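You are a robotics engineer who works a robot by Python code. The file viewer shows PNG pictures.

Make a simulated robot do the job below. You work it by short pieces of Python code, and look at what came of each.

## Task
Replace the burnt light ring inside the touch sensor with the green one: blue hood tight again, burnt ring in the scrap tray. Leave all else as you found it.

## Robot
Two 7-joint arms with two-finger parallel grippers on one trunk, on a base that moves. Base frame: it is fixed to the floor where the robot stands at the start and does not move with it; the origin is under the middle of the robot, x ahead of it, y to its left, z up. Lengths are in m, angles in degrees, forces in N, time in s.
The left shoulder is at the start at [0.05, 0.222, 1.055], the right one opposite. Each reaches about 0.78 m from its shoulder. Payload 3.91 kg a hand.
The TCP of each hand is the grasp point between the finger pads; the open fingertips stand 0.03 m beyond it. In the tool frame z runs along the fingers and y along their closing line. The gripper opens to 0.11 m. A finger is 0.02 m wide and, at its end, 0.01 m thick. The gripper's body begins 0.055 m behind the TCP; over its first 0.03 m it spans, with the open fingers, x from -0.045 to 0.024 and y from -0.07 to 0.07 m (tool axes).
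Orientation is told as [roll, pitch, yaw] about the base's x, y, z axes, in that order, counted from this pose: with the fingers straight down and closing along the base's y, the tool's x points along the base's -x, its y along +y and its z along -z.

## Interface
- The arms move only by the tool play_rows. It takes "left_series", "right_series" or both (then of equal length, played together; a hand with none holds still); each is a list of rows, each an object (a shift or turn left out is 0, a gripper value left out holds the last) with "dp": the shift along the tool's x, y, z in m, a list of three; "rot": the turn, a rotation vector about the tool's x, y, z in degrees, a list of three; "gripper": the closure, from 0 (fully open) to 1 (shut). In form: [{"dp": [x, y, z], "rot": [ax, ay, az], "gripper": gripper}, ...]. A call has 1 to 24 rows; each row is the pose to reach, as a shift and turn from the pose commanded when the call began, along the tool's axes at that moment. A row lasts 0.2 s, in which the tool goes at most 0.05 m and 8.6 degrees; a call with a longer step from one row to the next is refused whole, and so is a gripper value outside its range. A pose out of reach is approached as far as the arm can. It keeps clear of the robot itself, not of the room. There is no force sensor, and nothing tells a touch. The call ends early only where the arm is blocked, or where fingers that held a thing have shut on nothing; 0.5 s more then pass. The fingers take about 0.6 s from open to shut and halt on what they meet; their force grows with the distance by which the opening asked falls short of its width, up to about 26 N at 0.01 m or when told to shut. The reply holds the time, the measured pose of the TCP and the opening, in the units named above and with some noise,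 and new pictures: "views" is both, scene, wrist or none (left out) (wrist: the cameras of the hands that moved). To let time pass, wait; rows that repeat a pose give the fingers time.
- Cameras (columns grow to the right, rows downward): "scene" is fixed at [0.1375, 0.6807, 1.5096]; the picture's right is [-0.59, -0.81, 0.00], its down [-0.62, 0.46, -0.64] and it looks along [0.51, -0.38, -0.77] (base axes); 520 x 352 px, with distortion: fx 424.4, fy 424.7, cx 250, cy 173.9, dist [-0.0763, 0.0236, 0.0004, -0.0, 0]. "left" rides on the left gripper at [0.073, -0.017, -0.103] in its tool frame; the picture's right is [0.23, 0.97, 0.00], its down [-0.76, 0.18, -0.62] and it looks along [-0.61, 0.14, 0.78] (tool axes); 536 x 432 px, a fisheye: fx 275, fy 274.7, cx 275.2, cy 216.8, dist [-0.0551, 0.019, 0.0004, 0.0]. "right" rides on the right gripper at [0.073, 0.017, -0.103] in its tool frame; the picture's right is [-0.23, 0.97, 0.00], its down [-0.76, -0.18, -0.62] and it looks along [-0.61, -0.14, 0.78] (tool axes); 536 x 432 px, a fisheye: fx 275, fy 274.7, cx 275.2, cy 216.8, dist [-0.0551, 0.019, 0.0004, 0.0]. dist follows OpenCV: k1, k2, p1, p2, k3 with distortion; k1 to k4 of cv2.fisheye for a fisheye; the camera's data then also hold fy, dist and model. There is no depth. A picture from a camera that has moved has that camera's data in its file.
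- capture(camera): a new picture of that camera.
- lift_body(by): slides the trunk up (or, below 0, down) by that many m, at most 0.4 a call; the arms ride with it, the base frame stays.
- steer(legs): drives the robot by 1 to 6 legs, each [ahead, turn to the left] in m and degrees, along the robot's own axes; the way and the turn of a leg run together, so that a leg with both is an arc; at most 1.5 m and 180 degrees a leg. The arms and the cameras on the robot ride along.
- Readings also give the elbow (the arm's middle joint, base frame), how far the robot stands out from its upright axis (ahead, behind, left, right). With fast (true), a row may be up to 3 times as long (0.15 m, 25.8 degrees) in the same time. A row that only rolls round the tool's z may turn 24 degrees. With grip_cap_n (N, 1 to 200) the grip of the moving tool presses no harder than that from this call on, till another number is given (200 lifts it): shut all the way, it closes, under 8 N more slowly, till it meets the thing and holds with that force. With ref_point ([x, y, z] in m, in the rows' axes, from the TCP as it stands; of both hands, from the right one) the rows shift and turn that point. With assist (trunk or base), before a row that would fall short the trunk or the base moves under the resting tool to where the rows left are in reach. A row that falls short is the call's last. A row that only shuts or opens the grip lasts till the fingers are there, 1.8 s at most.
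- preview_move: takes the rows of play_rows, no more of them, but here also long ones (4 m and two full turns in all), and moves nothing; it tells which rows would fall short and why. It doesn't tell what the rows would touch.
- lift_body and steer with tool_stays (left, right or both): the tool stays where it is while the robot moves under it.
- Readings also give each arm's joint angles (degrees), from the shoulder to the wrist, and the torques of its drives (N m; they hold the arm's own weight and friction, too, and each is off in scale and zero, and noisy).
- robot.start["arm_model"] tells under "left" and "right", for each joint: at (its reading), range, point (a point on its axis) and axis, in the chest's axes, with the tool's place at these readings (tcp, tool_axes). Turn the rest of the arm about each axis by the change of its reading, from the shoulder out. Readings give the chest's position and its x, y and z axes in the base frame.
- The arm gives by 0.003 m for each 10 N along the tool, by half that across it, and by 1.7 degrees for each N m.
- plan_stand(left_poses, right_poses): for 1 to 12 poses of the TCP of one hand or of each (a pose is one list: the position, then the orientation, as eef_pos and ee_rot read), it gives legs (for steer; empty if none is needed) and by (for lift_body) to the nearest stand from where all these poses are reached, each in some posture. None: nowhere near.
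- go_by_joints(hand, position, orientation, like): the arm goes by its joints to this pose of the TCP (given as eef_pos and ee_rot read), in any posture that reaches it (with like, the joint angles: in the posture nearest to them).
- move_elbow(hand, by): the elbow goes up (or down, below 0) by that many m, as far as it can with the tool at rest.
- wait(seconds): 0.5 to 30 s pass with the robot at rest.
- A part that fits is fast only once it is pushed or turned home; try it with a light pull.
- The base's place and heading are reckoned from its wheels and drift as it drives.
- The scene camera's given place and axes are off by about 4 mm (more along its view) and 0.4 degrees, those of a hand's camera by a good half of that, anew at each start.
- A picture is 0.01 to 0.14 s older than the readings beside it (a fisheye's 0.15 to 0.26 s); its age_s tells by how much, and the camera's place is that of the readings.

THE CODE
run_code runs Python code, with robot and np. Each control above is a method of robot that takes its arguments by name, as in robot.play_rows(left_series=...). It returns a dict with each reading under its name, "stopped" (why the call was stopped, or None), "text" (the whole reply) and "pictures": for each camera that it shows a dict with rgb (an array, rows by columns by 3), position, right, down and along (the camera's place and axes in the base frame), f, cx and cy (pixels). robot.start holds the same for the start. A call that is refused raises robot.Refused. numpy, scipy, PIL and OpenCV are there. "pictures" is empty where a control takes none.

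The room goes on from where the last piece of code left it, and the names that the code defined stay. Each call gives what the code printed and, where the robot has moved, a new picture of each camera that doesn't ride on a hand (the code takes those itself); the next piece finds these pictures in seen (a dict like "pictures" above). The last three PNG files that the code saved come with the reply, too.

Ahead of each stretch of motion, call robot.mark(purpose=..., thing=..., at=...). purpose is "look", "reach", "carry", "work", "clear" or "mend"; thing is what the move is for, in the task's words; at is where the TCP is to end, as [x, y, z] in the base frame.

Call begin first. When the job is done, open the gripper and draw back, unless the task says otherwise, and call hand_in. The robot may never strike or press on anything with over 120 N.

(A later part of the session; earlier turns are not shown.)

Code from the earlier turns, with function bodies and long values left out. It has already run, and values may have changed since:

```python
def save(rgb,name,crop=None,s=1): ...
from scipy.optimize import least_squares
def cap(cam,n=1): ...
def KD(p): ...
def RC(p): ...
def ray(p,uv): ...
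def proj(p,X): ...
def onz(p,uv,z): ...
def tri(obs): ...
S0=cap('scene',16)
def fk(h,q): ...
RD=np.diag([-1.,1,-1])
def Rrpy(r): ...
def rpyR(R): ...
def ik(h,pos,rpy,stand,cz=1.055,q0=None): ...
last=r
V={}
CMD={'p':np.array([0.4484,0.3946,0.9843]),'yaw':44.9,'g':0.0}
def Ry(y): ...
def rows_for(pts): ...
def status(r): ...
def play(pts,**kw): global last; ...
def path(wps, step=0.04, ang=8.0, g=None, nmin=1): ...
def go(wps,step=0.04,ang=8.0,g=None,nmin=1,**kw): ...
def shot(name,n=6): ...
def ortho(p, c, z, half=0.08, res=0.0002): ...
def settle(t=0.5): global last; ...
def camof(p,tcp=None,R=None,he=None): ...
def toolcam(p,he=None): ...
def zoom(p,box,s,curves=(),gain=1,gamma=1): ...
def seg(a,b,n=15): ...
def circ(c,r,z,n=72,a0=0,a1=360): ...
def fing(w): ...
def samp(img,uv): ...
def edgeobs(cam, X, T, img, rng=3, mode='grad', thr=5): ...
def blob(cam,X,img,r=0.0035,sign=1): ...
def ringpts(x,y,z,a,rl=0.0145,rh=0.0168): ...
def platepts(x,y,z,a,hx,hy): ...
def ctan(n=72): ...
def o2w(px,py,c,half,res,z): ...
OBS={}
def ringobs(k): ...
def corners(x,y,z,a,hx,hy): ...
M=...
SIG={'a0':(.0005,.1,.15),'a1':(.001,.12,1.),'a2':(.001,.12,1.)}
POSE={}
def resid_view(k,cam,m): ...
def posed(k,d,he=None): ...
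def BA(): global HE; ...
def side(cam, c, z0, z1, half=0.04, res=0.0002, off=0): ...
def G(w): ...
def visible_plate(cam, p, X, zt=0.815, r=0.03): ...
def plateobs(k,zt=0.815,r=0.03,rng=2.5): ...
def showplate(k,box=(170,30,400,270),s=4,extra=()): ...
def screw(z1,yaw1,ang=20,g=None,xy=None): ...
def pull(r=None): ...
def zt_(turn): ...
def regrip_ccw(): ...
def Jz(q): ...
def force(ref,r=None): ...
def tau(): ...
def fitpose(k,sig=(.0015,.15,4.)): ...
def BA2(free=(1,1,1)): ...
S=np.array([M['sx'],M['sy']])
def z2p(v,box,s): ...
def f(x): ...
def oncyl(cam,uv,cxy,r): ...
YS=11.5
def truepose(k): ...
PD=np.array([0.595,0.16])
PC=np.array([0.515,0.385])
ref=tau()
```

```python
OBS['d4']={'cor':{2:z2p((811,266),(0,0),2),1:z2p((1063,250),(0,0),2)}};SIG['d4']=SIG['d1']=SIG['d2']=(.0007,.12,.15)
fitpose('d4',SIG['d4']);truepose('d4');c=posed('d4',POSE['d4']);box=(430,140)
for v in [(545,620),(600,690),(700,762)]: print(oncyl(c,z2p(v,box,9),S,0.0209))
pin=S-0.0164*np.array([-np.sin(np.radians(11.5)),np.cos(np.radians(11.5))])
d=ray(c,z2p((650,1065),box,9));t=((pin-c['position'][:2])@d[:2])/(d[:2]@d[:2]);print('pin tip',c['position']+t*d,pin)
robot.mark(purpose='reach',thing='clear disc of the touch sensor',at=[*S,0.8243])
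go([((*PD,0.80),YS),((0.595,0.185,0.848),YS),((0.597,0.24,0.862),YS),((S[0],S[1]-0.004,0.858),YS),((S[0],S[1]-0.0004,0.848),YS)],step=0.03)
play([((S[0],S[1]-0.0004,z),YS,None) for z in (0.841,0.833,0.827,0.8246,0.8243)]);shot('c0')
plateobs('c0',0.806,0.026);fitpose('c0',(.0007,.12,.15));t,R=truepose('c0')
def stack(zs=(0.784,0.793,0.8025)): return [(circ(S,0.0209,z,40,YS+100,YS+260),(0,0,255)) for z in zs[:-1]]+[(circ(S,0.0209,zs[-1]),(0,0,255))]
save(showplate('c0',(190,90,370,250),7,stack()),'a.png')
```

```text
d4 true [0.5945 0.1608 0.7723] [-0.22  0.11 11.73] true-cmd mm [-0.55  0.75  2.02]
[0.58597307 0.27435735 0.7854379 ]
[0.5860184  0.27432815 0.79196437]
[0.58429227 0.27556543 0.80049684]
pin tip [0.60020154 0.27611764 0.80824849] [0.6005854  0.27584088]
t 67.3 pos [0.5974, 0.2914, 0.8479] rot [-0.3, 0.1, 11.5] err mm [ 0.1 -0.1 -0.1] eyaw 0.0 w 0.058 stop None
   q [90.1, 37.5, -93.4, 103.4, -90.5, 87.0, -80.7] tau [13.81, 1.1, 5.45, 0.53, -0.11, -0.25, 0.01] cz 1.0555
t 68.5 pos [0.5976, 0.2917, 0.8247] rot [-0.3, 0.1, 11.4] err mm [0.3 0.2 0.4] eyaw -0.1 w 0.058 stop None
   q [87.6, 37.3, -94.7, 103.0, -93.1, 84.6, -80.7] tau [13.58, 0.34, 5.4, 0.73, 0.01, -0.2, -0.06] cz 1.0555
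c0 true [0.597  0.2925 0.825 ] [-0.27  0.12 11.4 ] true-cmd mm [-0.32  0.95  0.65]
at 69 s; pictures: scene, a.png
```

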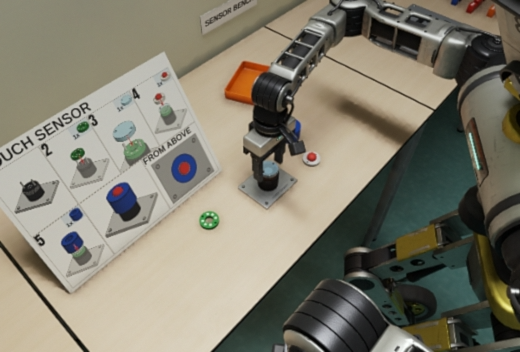

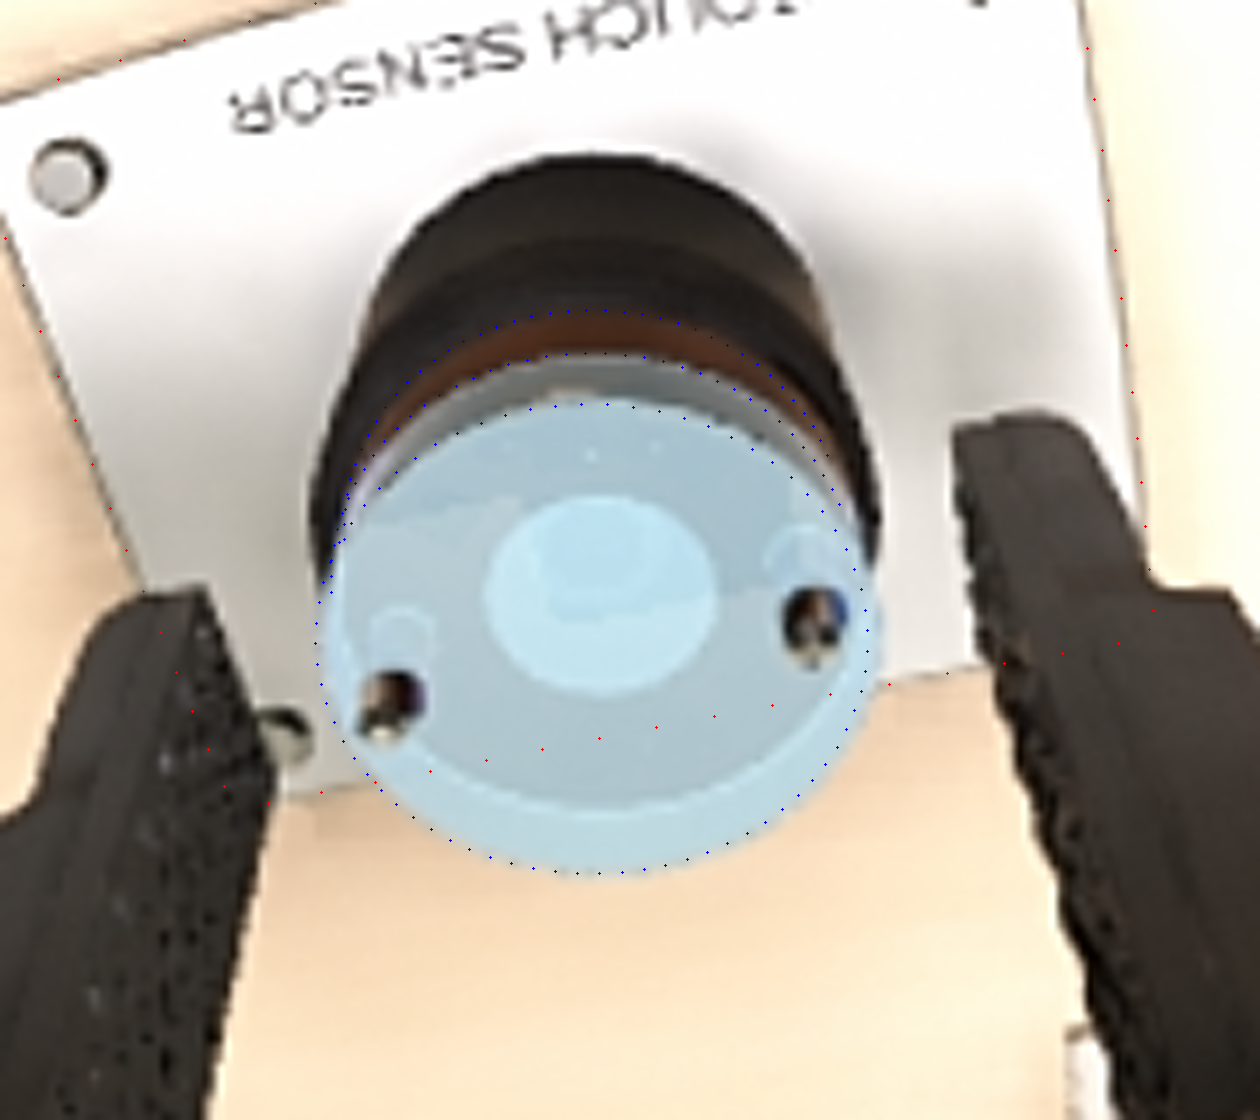

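```python
SC=CMD['p'][:2].copy()
play([(CMD['p'],YS,1.0)]);shot('c1')
robot.mark(purpose='carry',thing='clear disc of the touch sensor',at=[*PC,0.7705])
play([((*SC,z),YS,None) for z in (0.8265,0.830,0.834,0.838,0.842,0.848,0.855,0.860,0.8605)])
shot('c2')
save(np.hstack([zoom(V[k],(200,80,350,230),6) for k in ('c1','c2')]),'a.png')
save(zoom(cap('scene',4),(220,110,320,220),8),'b.png')
```

```text
t 69.9 pos [0.5975, 0.2916, 0.8252] rot [-0.3, 0.1, 11.4] err mm [0.2 0.1 0.9] eyaw -0.1 w 0.0422 stop None
   q [87.7, 37.3, -94.7, 103.0, -93.1, 84.7, -80.7] tau [13.97, 0.61, 5.89, 0.58, 0.09, -0.06, -0.02] cz 1.0555
t 71.9 pos [0.5971, 0.2903, 0.8611] rot [-0.3, 0.1, 11.5] err mm [-0.2 -1.2  0.6] eyaw 0.0 w 0.0422 stop None
   q [91.0, 37.7, -92.1, 103.6, -89.4, 88.5, -80.7] tau [14.12, 0.83, 5.71, 0.31, 0.1, -0.12, -0.09] cz 1.0555
at 72 s; pictures: scene, a.png, b.png
```

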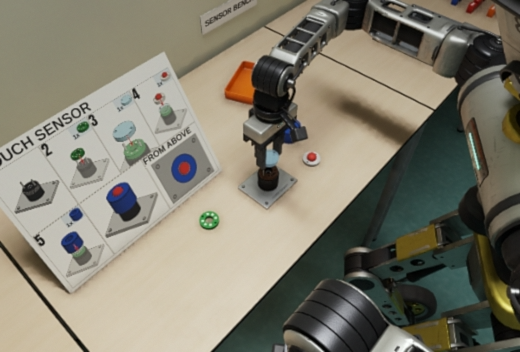

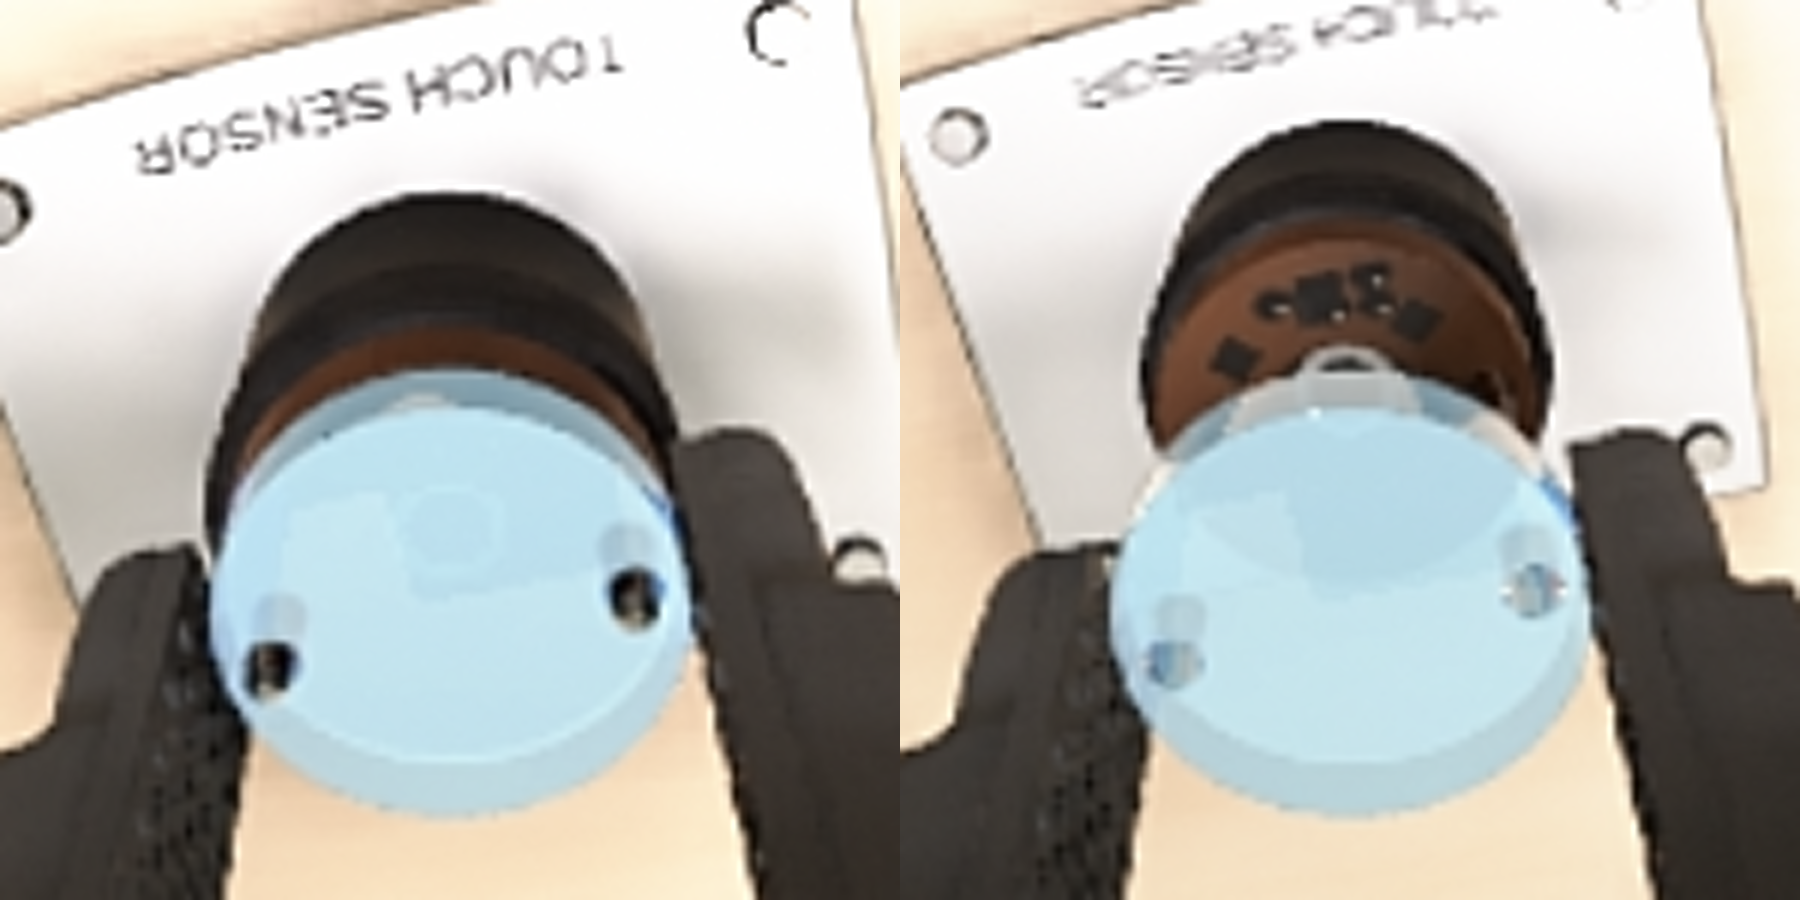

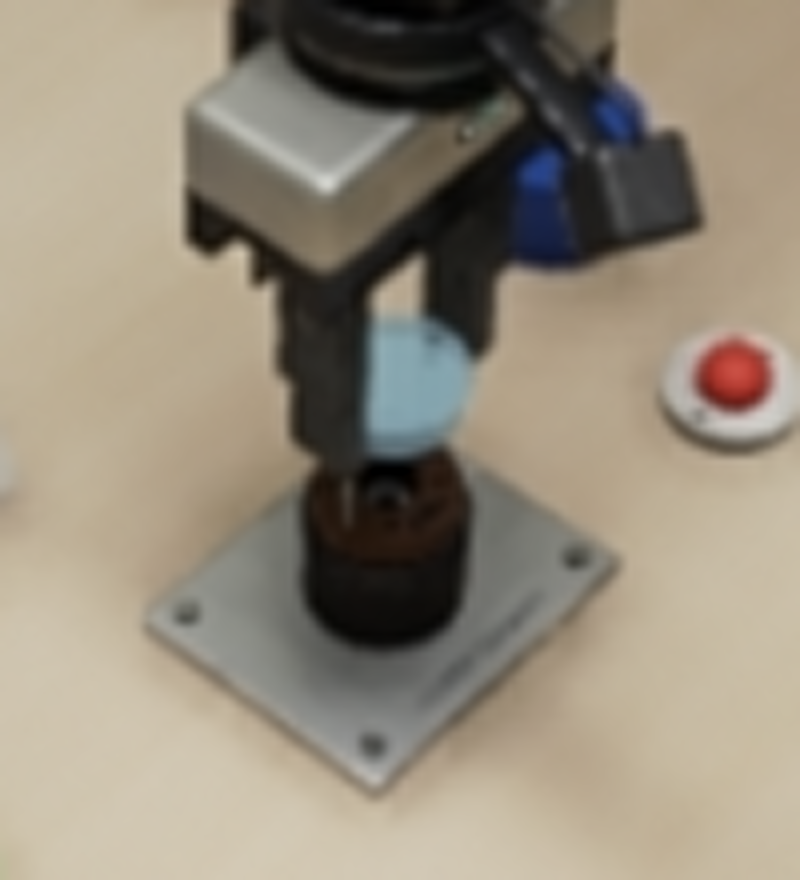

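```python
PC=np.array([0.52,0.388])
robot.mark(purpose='carry',thing='clear disc of the touch sensor',at=[*PC,0.7703])
go([((0.545,0.357,0.855),YS),((0.525,0.382,0.825),YS),((*PC,0.783),YS)],step=0.03);ref=tau()
play([((*PC,z),YS,None) for z in (0.777,0.773,0.771,0.7703)]);print(force(ref))
shot('c3');save(V['c3']['rgb'],'a.png',None,2)
```

```text
t 73.9 pos [0.5199, 0.388, 0.7822] rot [-0.2, 0.1, 11.5] err mm [-0.1  0.  -0.8] eyaw 0.0 w 0.0422 stop None
   q [84.1, 14.1, -97.4, 85.8, -95.0, 80.9, -74.2] tau [15.54, 1.03, 5.39, 0.98, 0.09, -0.11, -0.08] cz 1.0526
t 74.8 pos [0.5198, 0.3882, 0.7715] rot [-0.3, 0.1, 11.5] err mm [-0.2  0.2  1.2] eyaw 0.0 w 0.0422 stop None
   q [83.0, 13.8, -98.1, 85.0, -95.9, 79.9, -74.4] tau [14.63, 0.35, 5.49, 0.66, 0.01, -0.21, -0.09] cz 1.0526
[-0.4  0.9 -1.3]
at 75 s; pictures: scene, a.png
```

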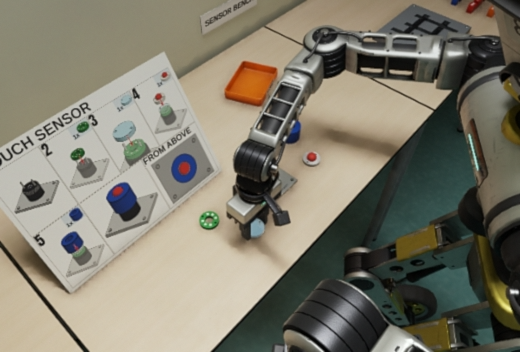

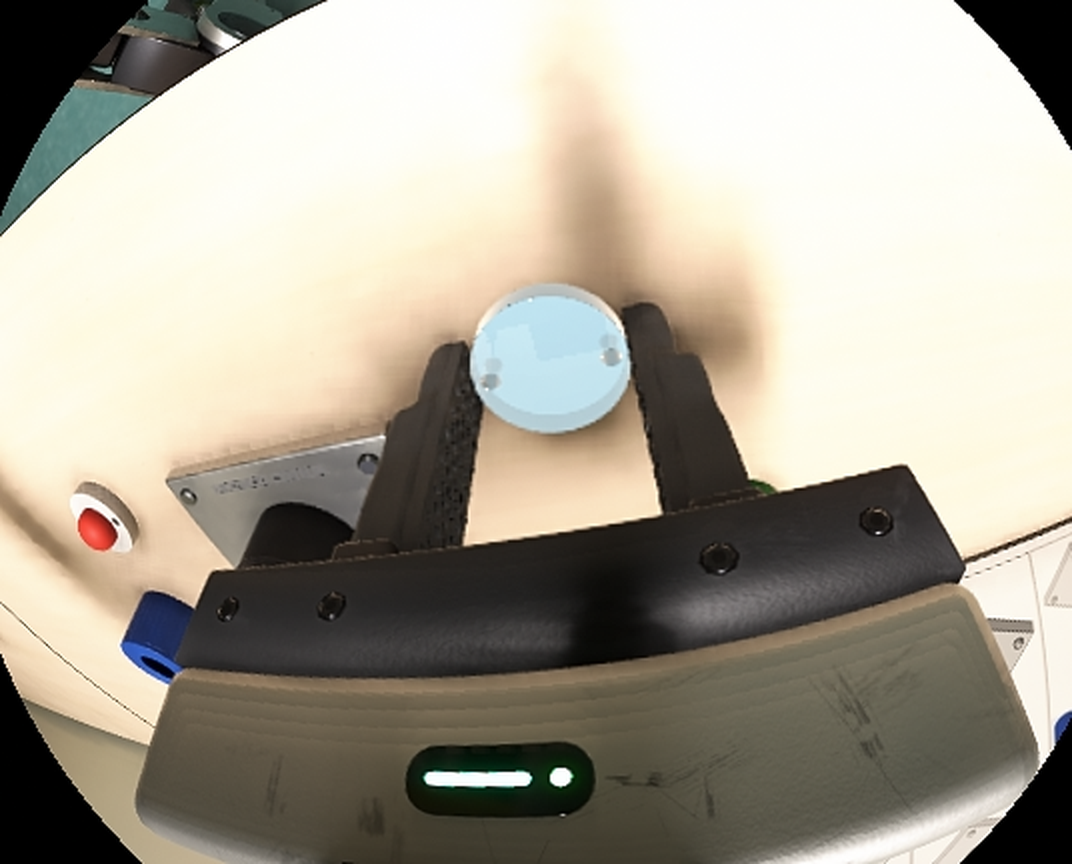

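```python
robot.mark(purpose='clear',thing='clear disc of the touch sensor',at=[*PC,0.80])
play([((*PC,0.7703),YS,G(0.058))]);shot('c4')
robot.mark(purpose='reach',thing='burnt light ring',at=[*SC,0.8151])
pts=path([((*PC,0.80),YS),((0.53,0.375,0.85),YS),((0.575,0.32,0.868),YS),((*SC,0.862),YS)],step=0.03)
play(pts+[((*SC,z),YS,None) for z in (0.854,0.847,0.8435,0.8426,0.8425)]);shot('b0')
play([((*SC,z),YS,None) for z in (0.837,0.828,0.820,0.8163,0.8152,0.8151)]);shot('b1')
for k in ('b0','b1'):
    plateobs(k,0.795,0.026);SIG[k]=(.0007,.12,.15);fitpose(k,SIG[k]);truepose(k)
save(np.hstack([showplate(k,(200,80,350,230),6,stack((0.784,0.793))) for k in ('b0','b1')]),'a.png')
save(np.hstack([zoom(V[k],(215,125,335,230),7) for k in ('c3','c4')]),'b.png')
```

```text
t 75.4 pos [0.5199, 0.3882, 0.7714] rot [-0.3, 0.1, 11.4] err mm [-0.1  0.2  1.1] eyaw -0.1 w 0.0579 stop None
   q [83.0, 13.8, -98.1, 85.0, -95.9, 79.9, -74.4] tau [15.0, 0.36, 5.21, 0.93, 0.07, -0.15, -0.07] cz 1.0526
t 78.1 pos [0.5984, 0.2932, 0.8426] rot [-0.2, 0.1, 11.5] err mm [1.1 1.7 0.1] eyaw 0.0 w 0.0579 stop None
   q [89.5, 37.6, -93.2, 103.4, -91.1, 86.8, -80.8] tau [13.61, 1.29, 5.28, 0.37, -0.02, -0.23, -0.04] cz 1.0526
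t 79.4 pos [0.5979, 0.2917, 0.8156] rot [-0.2, 0.0, 11.4] err mm [0.6 0.2 0.5] eyaw -0.1 w 0.0579 stop None
   q [86.7, 37.3, -94.8, 102.9, -94.1, 84.0, -80.7] tau [13.6, 0.25, 5.57, 0.6, -0.01, -0.17, 0.0] cz 1.0526
b0 true [0.5981 0.2926 0.8426] [-0.22  0.13 11.47] true-cmd mm [0.78 1.1  0.13]
b1 true [0.5971 0.292  0.8154] [-0.18  0.02 11.39] true-cmd mm [-0.19  0.45  0.26]
at 79 s; pictures: scene, a.png, b.png
```

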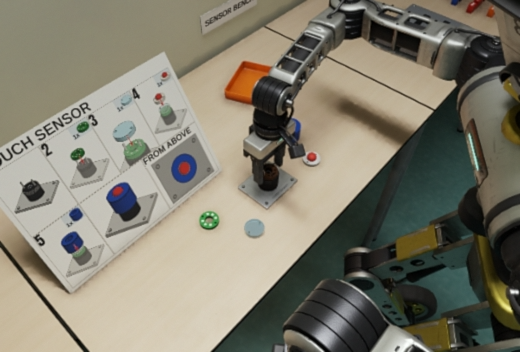

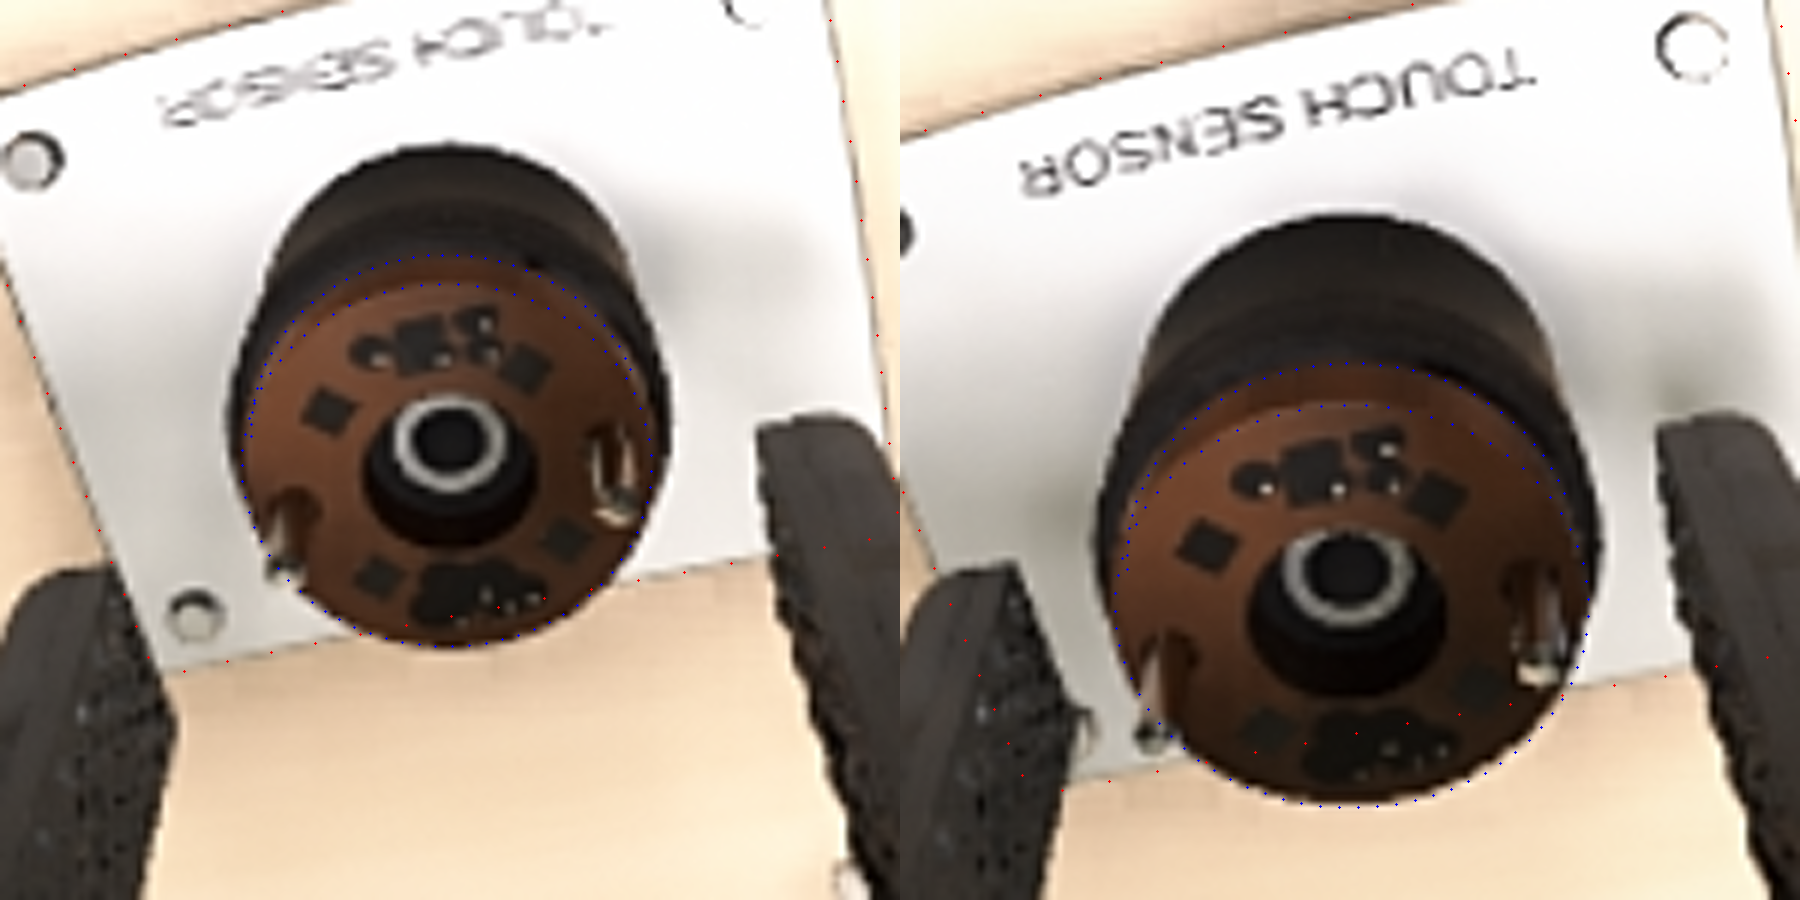

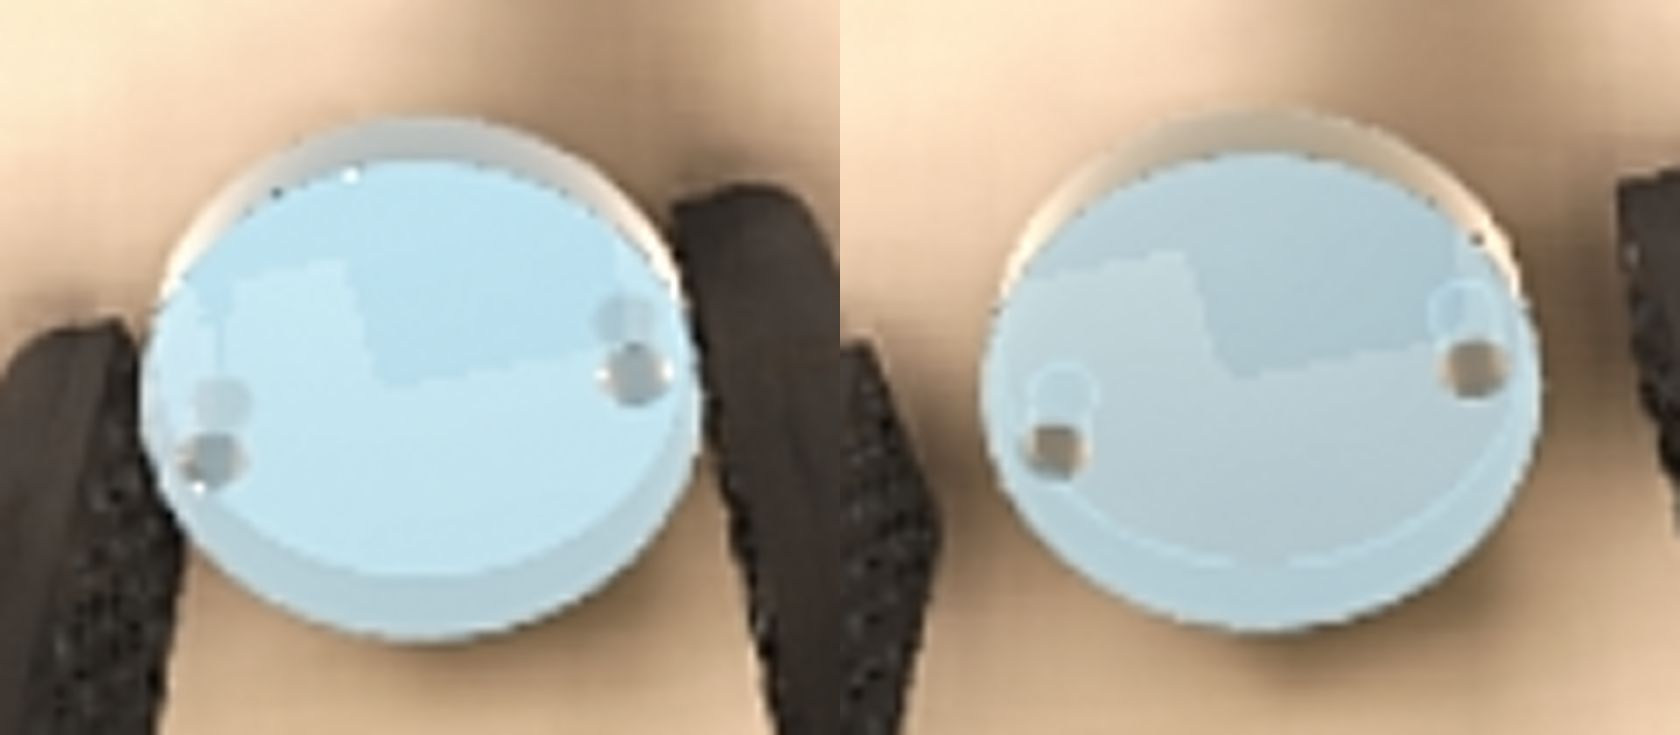

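```python
play([(CMD['p'],YS,1.0)]);shot('b2')
robot.mark(purpose='carry',thing='burnt light ring',at=[0.90,0.11,0.775])
play([((*SC,z),YS,None) for z in (0.8175,0.821,0.826,0.831,0.836,0.841,0.848,0.855,0.860)])
shot('b3')
save(np.hstack([zoom(V[k],(200,80,350,230),6,gamma=0.7) for k in ('b2','b3')]),'a.png')
Sx=cap('scene',6)
o=[ortho(c,(0.9,0.11),0.767,0.12,0.0005) for c in (S0,posed('a0',POSE['a0']),posed('p1',POSE['p1']))]
save(np.hstack(o),'b.png')
```

```text
t 80.7 pos [0.5979, 0.2918, 0.8154] rot [-0.2, 0.0, 11.4] err mm [0.6 0.3 0.3] eyaw -0.1 w 0.0422 stop None
   q [86.6, 37.3, -94.7, 102.9, -94.1, 84.0, -80.7] tau [14.0, 0.54, 5.45, 0.3, 0.04, -0.16, -0.02] cz 1.0526
t 82.9 pos [0.5984, 0.2914, 0.8611] rot [-0.1, 0.1, 11.4] err mm [ 1.1 -0.1  1.1] eyaw -0.1 w 0.0422 stop None
   q [91.7, 37.8, -92.8, 103.8, -89.1, 88.0, -80.7] tau [13.84, 0.47, 5.52, 0.02, 0.08, -0.08, -0.02] cz 1.0553
at 83 s; pictures: scene, a.png, b.png
```

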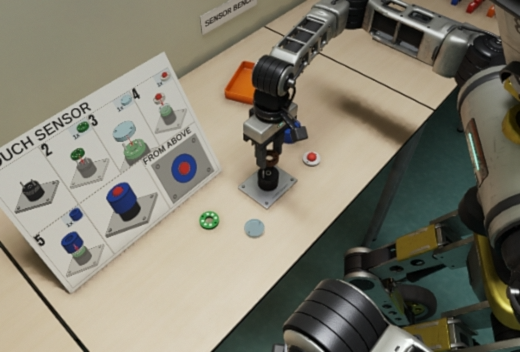

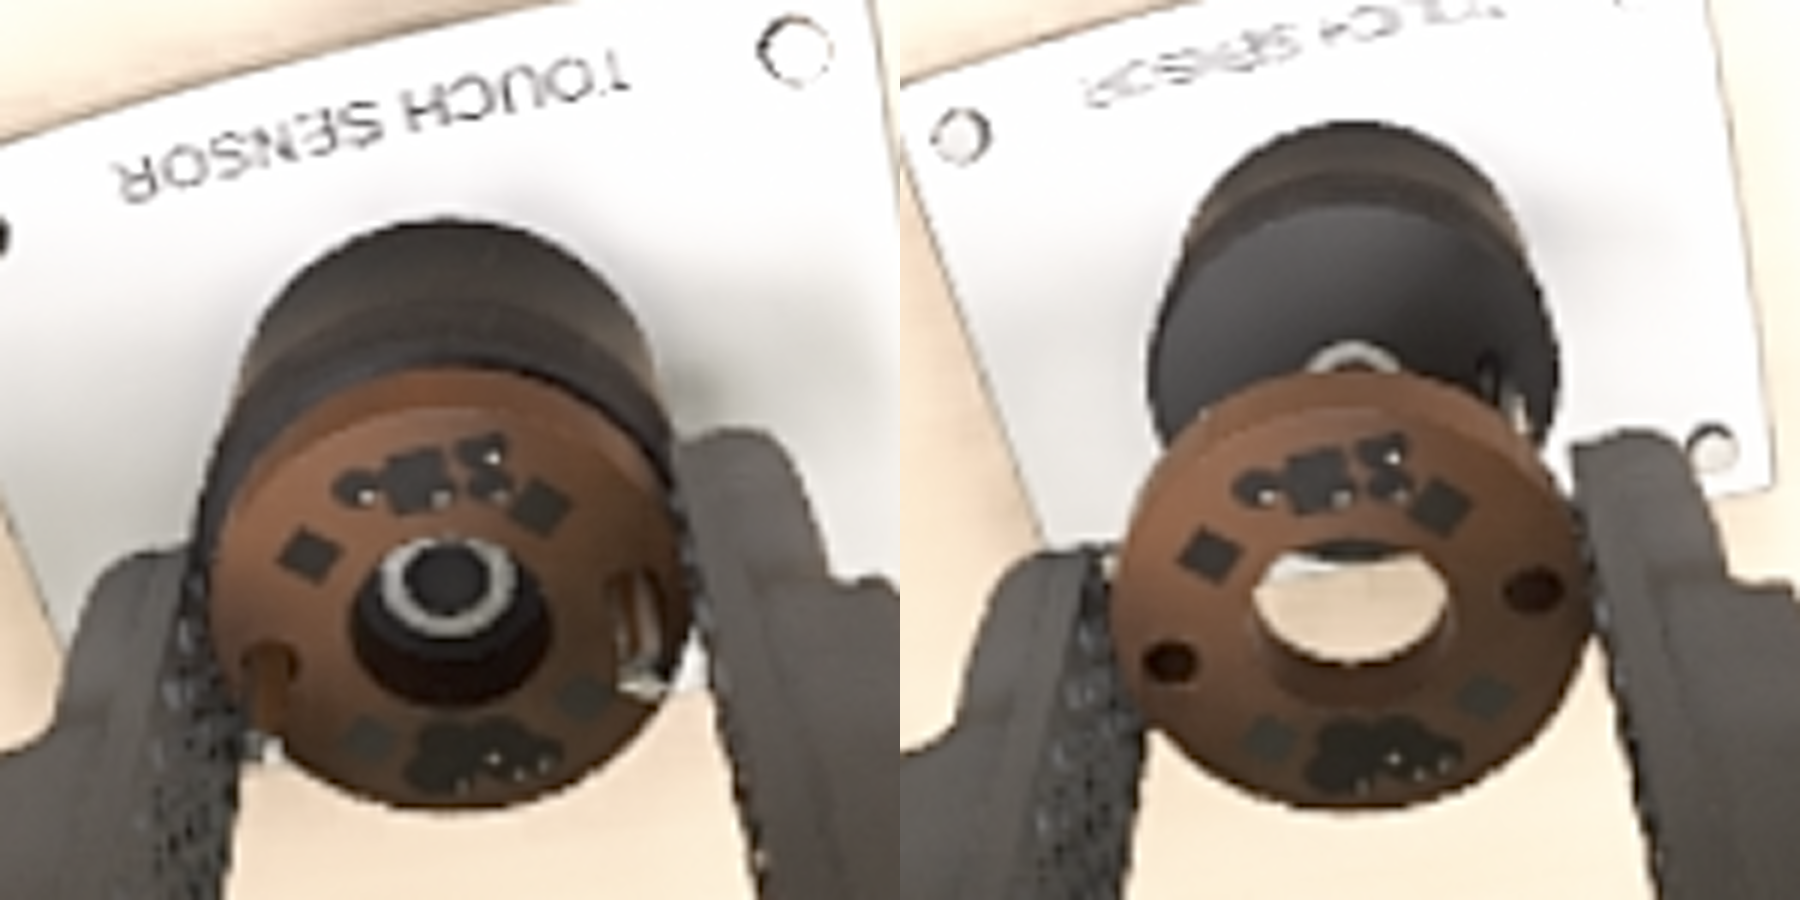

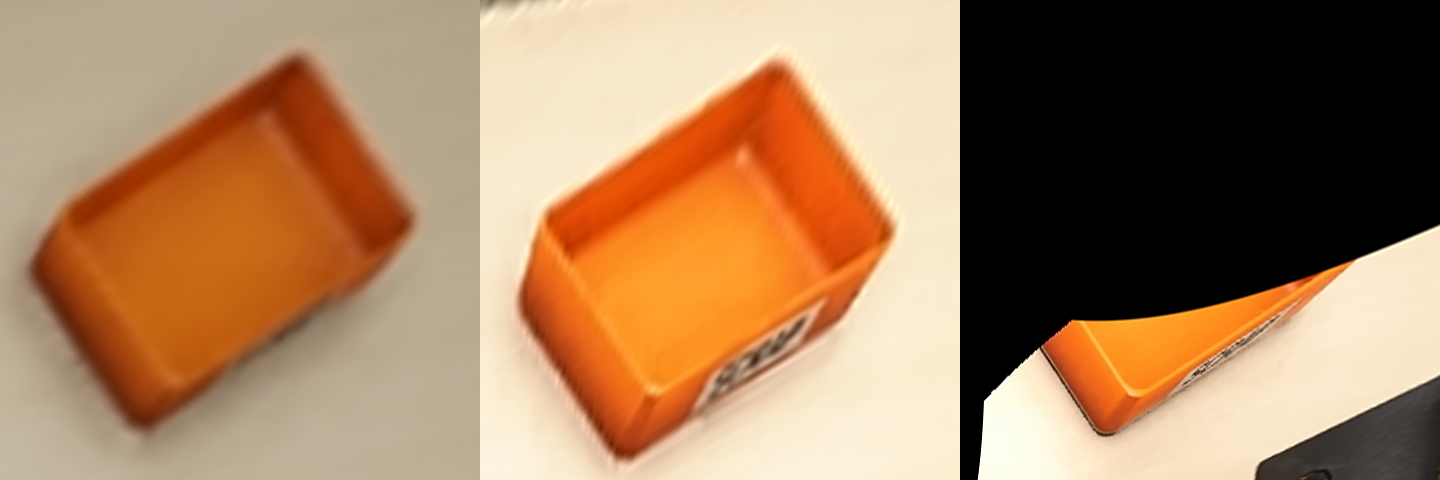

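```python
PT=np.array([0.90,0.11])
go([((0.86,0.134,0.855),YS),((0.893,0.114,0.828),YS),((*PT,0.79),YS)],step=0.04);ref=tau()
play([((*PT,z),YS,None) for z in (0.782,0.777,0.7745,0.7738)]);print(force(ref))
shot('t0');save(V['t0']['rgb'],'a.png',None,2)
```

```text
t 85.7 pos [0.901, 0.1092, 0.7892] rot [-0.2, 0.0, 11.5] err mm [ 1.  -0.8 -0.8] eyaw 0.0 w 0.0422 stop None
   q [82.0, 54.7, -92.3, 54.2, -88.6, 80.2, -147.2] tau [14.85, 2.22, 4.36, 0.55, -0.03, -0.07, -0.03] cz 1.0562
t 86.5 pos [0.901, 0.1102, 0.7749] rot [-0.2, 0.1, 11.4] err mm [1.  0.2 1.1] eyaw -0.1 w 0.0422 stop None
   q [80.2, 54.1, -92.3, 53.1, -88.5, 78.4, -147.6] tau [14.03, 1.98, 4.38, 0.3, 0.03, -0.18, -0.06] cz 1.0562
[ 0.3  0.6 -1.5]
at 87 s; pictures: scene, a.png
```

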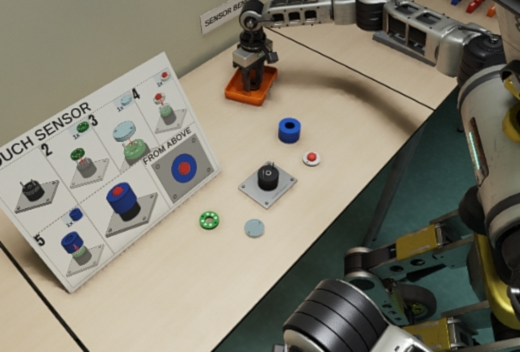

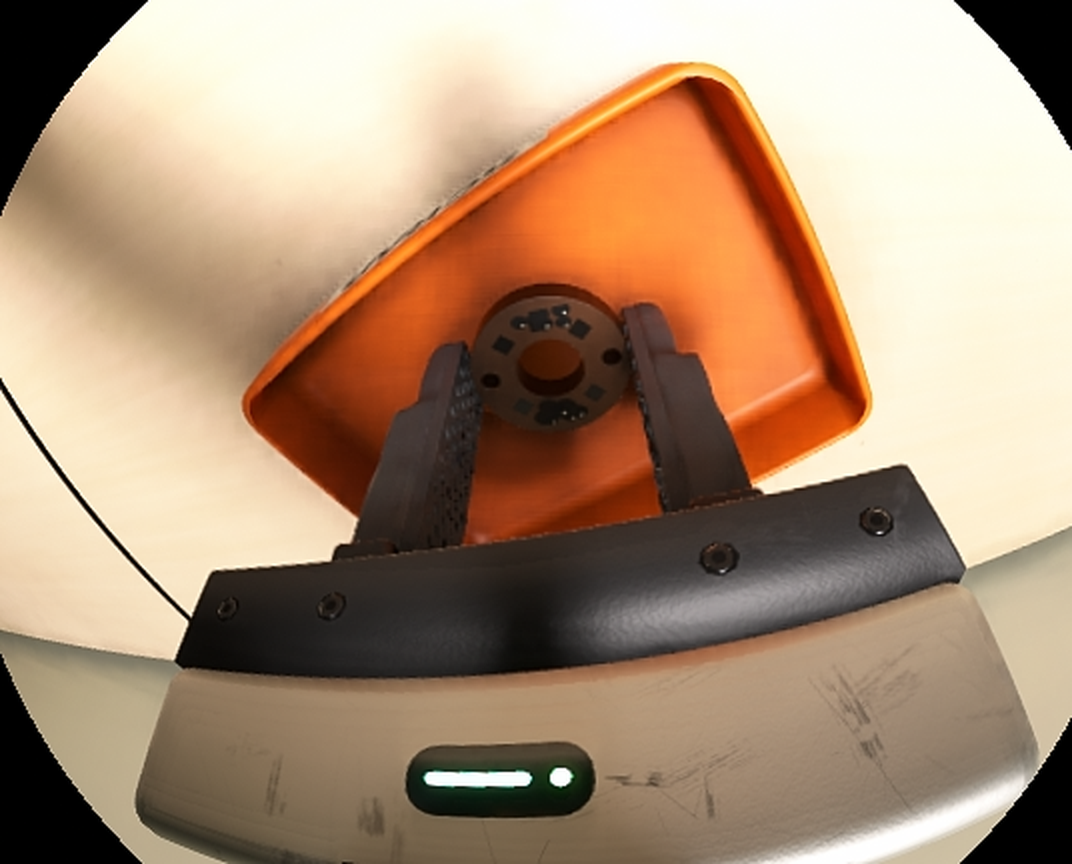

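```python
robot.mark(purpose='clear',thing='burnt light ring',at=[*PT,0.82])
play([((*PT,0.7738),YS,G(0.06))]);shot('t1')
PG=np.array([M['rx'],M['ry']]);YG=M['ra']-90
robot.mark(purpose='reach',thing='green light ring',at=[*PG,0.771])
go([((*PT,0.815),YS),((0.87,0.125,0.86),5),((0.64,0.26,0.878),-35),((0.595,0.33,0.872),-48),((0.592,0.43,0.845),YG+3),((*PG,0.815),YG)],step=0.04)
play([((*PG,z),YG,None) for z in (0.803,0.794,0.7905,0.79)]);shot('g0')
save(V['g0']['rgb'],'a.png',None,2)
```

```text
t 87.1 pos [0.901, 0.1103, 0.7748] rot [-0.2, 0.1, 11.4] err mm [1.  0.3 1. ] eyaw -0.1 w 0.06 stop None
   q [80.2, 54.1, -92.3, 53.1, -88.5, 78.4, -147.6] tau [14.25, 2.16, 4.16, 0.27, 0.03, -0.09, -0.06] cz 1.0562
t 90.9 pos [0.5936, 0.4545, 0.8154] rot [-0.2, 0.2, -65.3] err mm [-0.3  1.1  0.4] eyaw 0.3 w 0.06 stop None
   q [86.1, 4.6, -93.6, 55.1, -90.8, 84.5, -19.1] tau [17.85, 0.85, 4.12, 0.61, -0.06, -0.27, -0.02] cz 1.0544
t 91.9 pos [0.5938, 0.4543, 0.7915] rot [-0.1, 0.2, -65.3] err mm [-0.1  0.9  1.5] eyaw 0.3 w 0.06 stop None
   q [83.7, 4.2, -94.6, 54.0, -92.0, 82.1, -19.6] tau [17.09, 0.47, 4.35, 0.72, -0.04, -0.21, -0.04] cz 1.0543
at 92 s; pictures: scene, a.png
```

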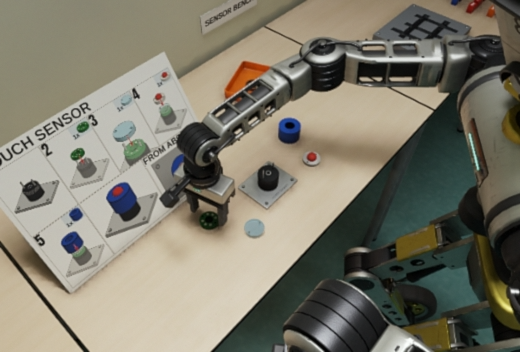

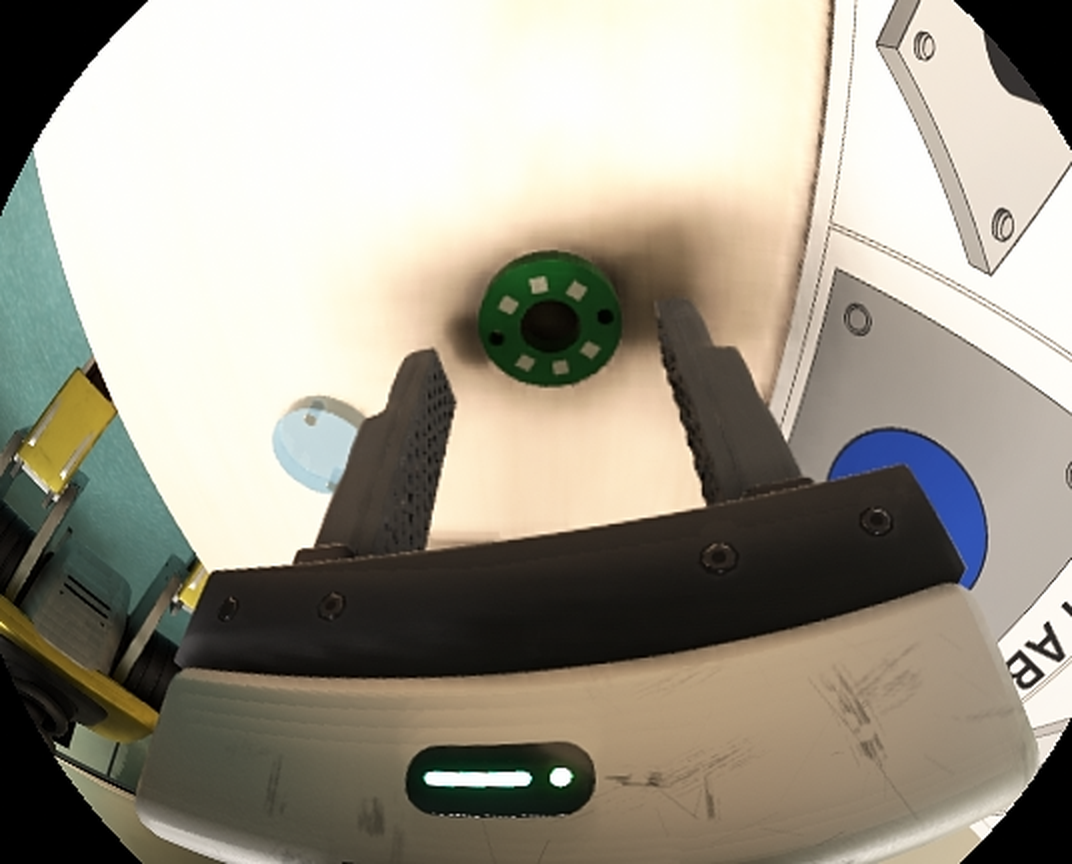

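```python
def handcam(k): return camof(V[k],np.zeros(3),RD)
def fitring(k,z0,c0=(0,0),a0=90,show=True):
    cam=handcam(k);im=cam['rgb'];x=np.array([*c0,z0,a0,0.0210,0.0088])
    for it in range(3):
        X=ringpts(*x[:4],M['rl'],M['rh'])
        U=np.array([blob(cam,X[i],im[...,1] if i<2 else im[...,0],0.0036,-1 if i<2 else 1)[0] for i in range(8)])
        an=np.linspace(0,360,72,endpoint=False);far=np.abs((an+13+180)%360-180)<85
        e1=edgeobs(cam,circ(x[:2],x[4],x[2]),ctan(),im[...,0],3);ok=e1[2]&far
        def f(x): return np.r_[(proj(cam,ringpts(*x[:4],M['rl'],M['rh']))-U).ravel()/0.25,((proj(cam,circ(x[:2],x[4],x[2]))-e1[0])*e1[1]).sum(1)[ok]/0.6,(x[5]-.0088)*1e3]
        s=least_squares(f,x,x_scale='jac',loss='soft_l1');x=s.x
    print(k,'ring in hand mm',np.round(x[:3]*1e3,2),'angle %.2f'%(x[3]-90),'r %.2f'%(x[4]*1e3),'rms %.2f'%np.sqrt(np.mean(s.fun**2)),'holes px',np.round(U[:2],2).tolist())
    return x,zoom(cam,(215,115,335,230),7,[(ringpts(*x[:4],M['rl'],M['rh']),(255,0,0)),(circ(x[:2],x[4],x[2]),(255,0,0))],gamma=0.7)
x,im=fitring('g0',-0.042);save(im,'a.png')
# reference: holes of the parts as they were held on the pins
for k,ch in (('b3',0),('d2',1)):
    cam=handcam(k);U=np.array([blob(cam,(0,s*0.0164,-0.0222),cam['rgb'][...,ch],0.0034,-1)[0] for s in (1,-1)]);P=onz(cam,U,-0.0222)
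    print(k,np.round(U,2).tolist(),np.round(P.mean(0)*1e3,2),np.linalg.norm(P[0]-P[1]),np.degrees(np.arctan2(*(P[0]-P[1])[1::-1]))-90)
```

```text
g0 ring in hand mm [ -1.28   0.19 -42.08] angle -0.14 r 21.04 rms 0.32 holes px [[301.99, 157.95], [247.77, 169.03]]
b3 [[306.1, 178.04], [244.27, 190.04]] [  0.65  -0.18 -22.2 ] 0.03363240885176379 -0.2391137210847205
d2 [[305.35, 176.75], [244.47, 188.67]] [ -0.19  -0.13 -22.2 ] 0.033017284452549346 -0.17501876295781926
at 92 s; pictures: a.png
```

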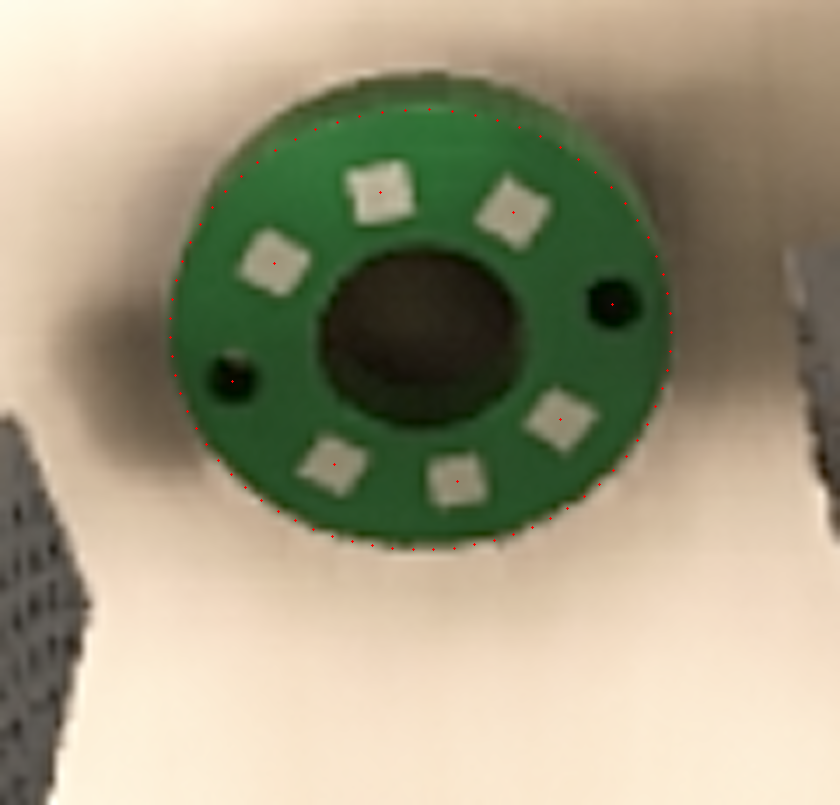

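```python
def hand2w(d,yaw=None):
    a=np.radians(CMD['yaw'] if yaw is None else yaw);return np.array([d[0]*np.cos(a)-d[1]*np.sin(a),d[0]*np.sin(a)+d[1]*np.cos(a)])
PG2=PG+hand2w((-0.0011,0.0002))
play([((*PG2,z),YG,None) for z in (0.785,0.777,0.772,0.7703)])
play([(CMD['p'],YG,1.0)]);shot('g1');x,im1=fitring('g1',-0.022)
assert 0.039<last['right_grip_width']<0.045
robot.mark(purpose='carry',thing='green light ring',at=[*SC,0.815])
pts=path([((*PG2,0.79),YG),((0.585,0.43,0.845),YG+18),((0.59,0.34,0.872),-5),((*SC,0.866),YS)],step=0.025)
play(pts+[((*SC,z),YS,None) for z in (0.857,0.849,0.8452,0.8441,0.844)]);shot('g2')
x,im2=fitring('g2',-0.022)
save(np.hstack([im1,im2]),'a.png')
V['g2']['held']=(0.02,0.033);plateobs('g2',0.786,0.026);SIG['g2']=(.0007,.12,.15);fitpose('g2',SIG['g2']);truepose('g2')
save(showplate('g2',(170,50,390,240),6),'b.png')
```

```text
t 93.0 pos [0.5935, 0.4544, 0.772] rot [-0.2, 0.2, -65.3] err mm [-0.1 -0.1  1.7] eyaw 0.3 w 0.06 stop None
   q [81.8, 3.2, -95.4, 51.9, -92.8, 80.2, -20.5] tau [16.8, -0.28, 4.12, 0.38, -0.04, -0.22, -0.05] cz 1.0543
t 94.8 pos [0.5935, 0.4544, 0.7718] rot [0.0, 0.2, -65.8] err mm [-0.1 -0.1  1.5] eyaw -0.2 w 0.0421 stop None
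   q [81.8, 3.2, -95.4, 51.9, -92.8, 80.2, -20.0] tau [17.29, -0.06, 4.22, 0.67, 0.01, -0.15, -0.02] cz 1.0543
g1 ring in hand mm [-2.300e-01 -2.000e-02 -2.095e+01] angle 0.25 r 20.90 rms 0.73 holes px [[306.05, 177.3], [244.95, 189.98]]
t 98.4 pos [0.5968, 0.2924, 0.8446] rot [-0.1, 0.2, 11.6] err mm [-0.5  0.9  0.6] eyaw 0.1 w 0.0421 stop None
   q [89.8, 37.6, -93.6, 103.4, -90.8, 86.5, -80.9] tau [13.71, 0.85, 5.65, 0.51, -0.03, -0.17, -0.04] cz 1.0554
g2 ring in hand mm [ -0.07  -0.11 -21.23] angle 0.26 r 20.88 rms 0.89 holes px [[305.51, 177.64], [244.64, 189.89]]
g2 true [0.5977 0.293  0.8449] [-0.08  0.17 11.59] true-cmd mm [0.34 1.48 0.87]
at 98 s; pictures: scene, a.png, b.png
```

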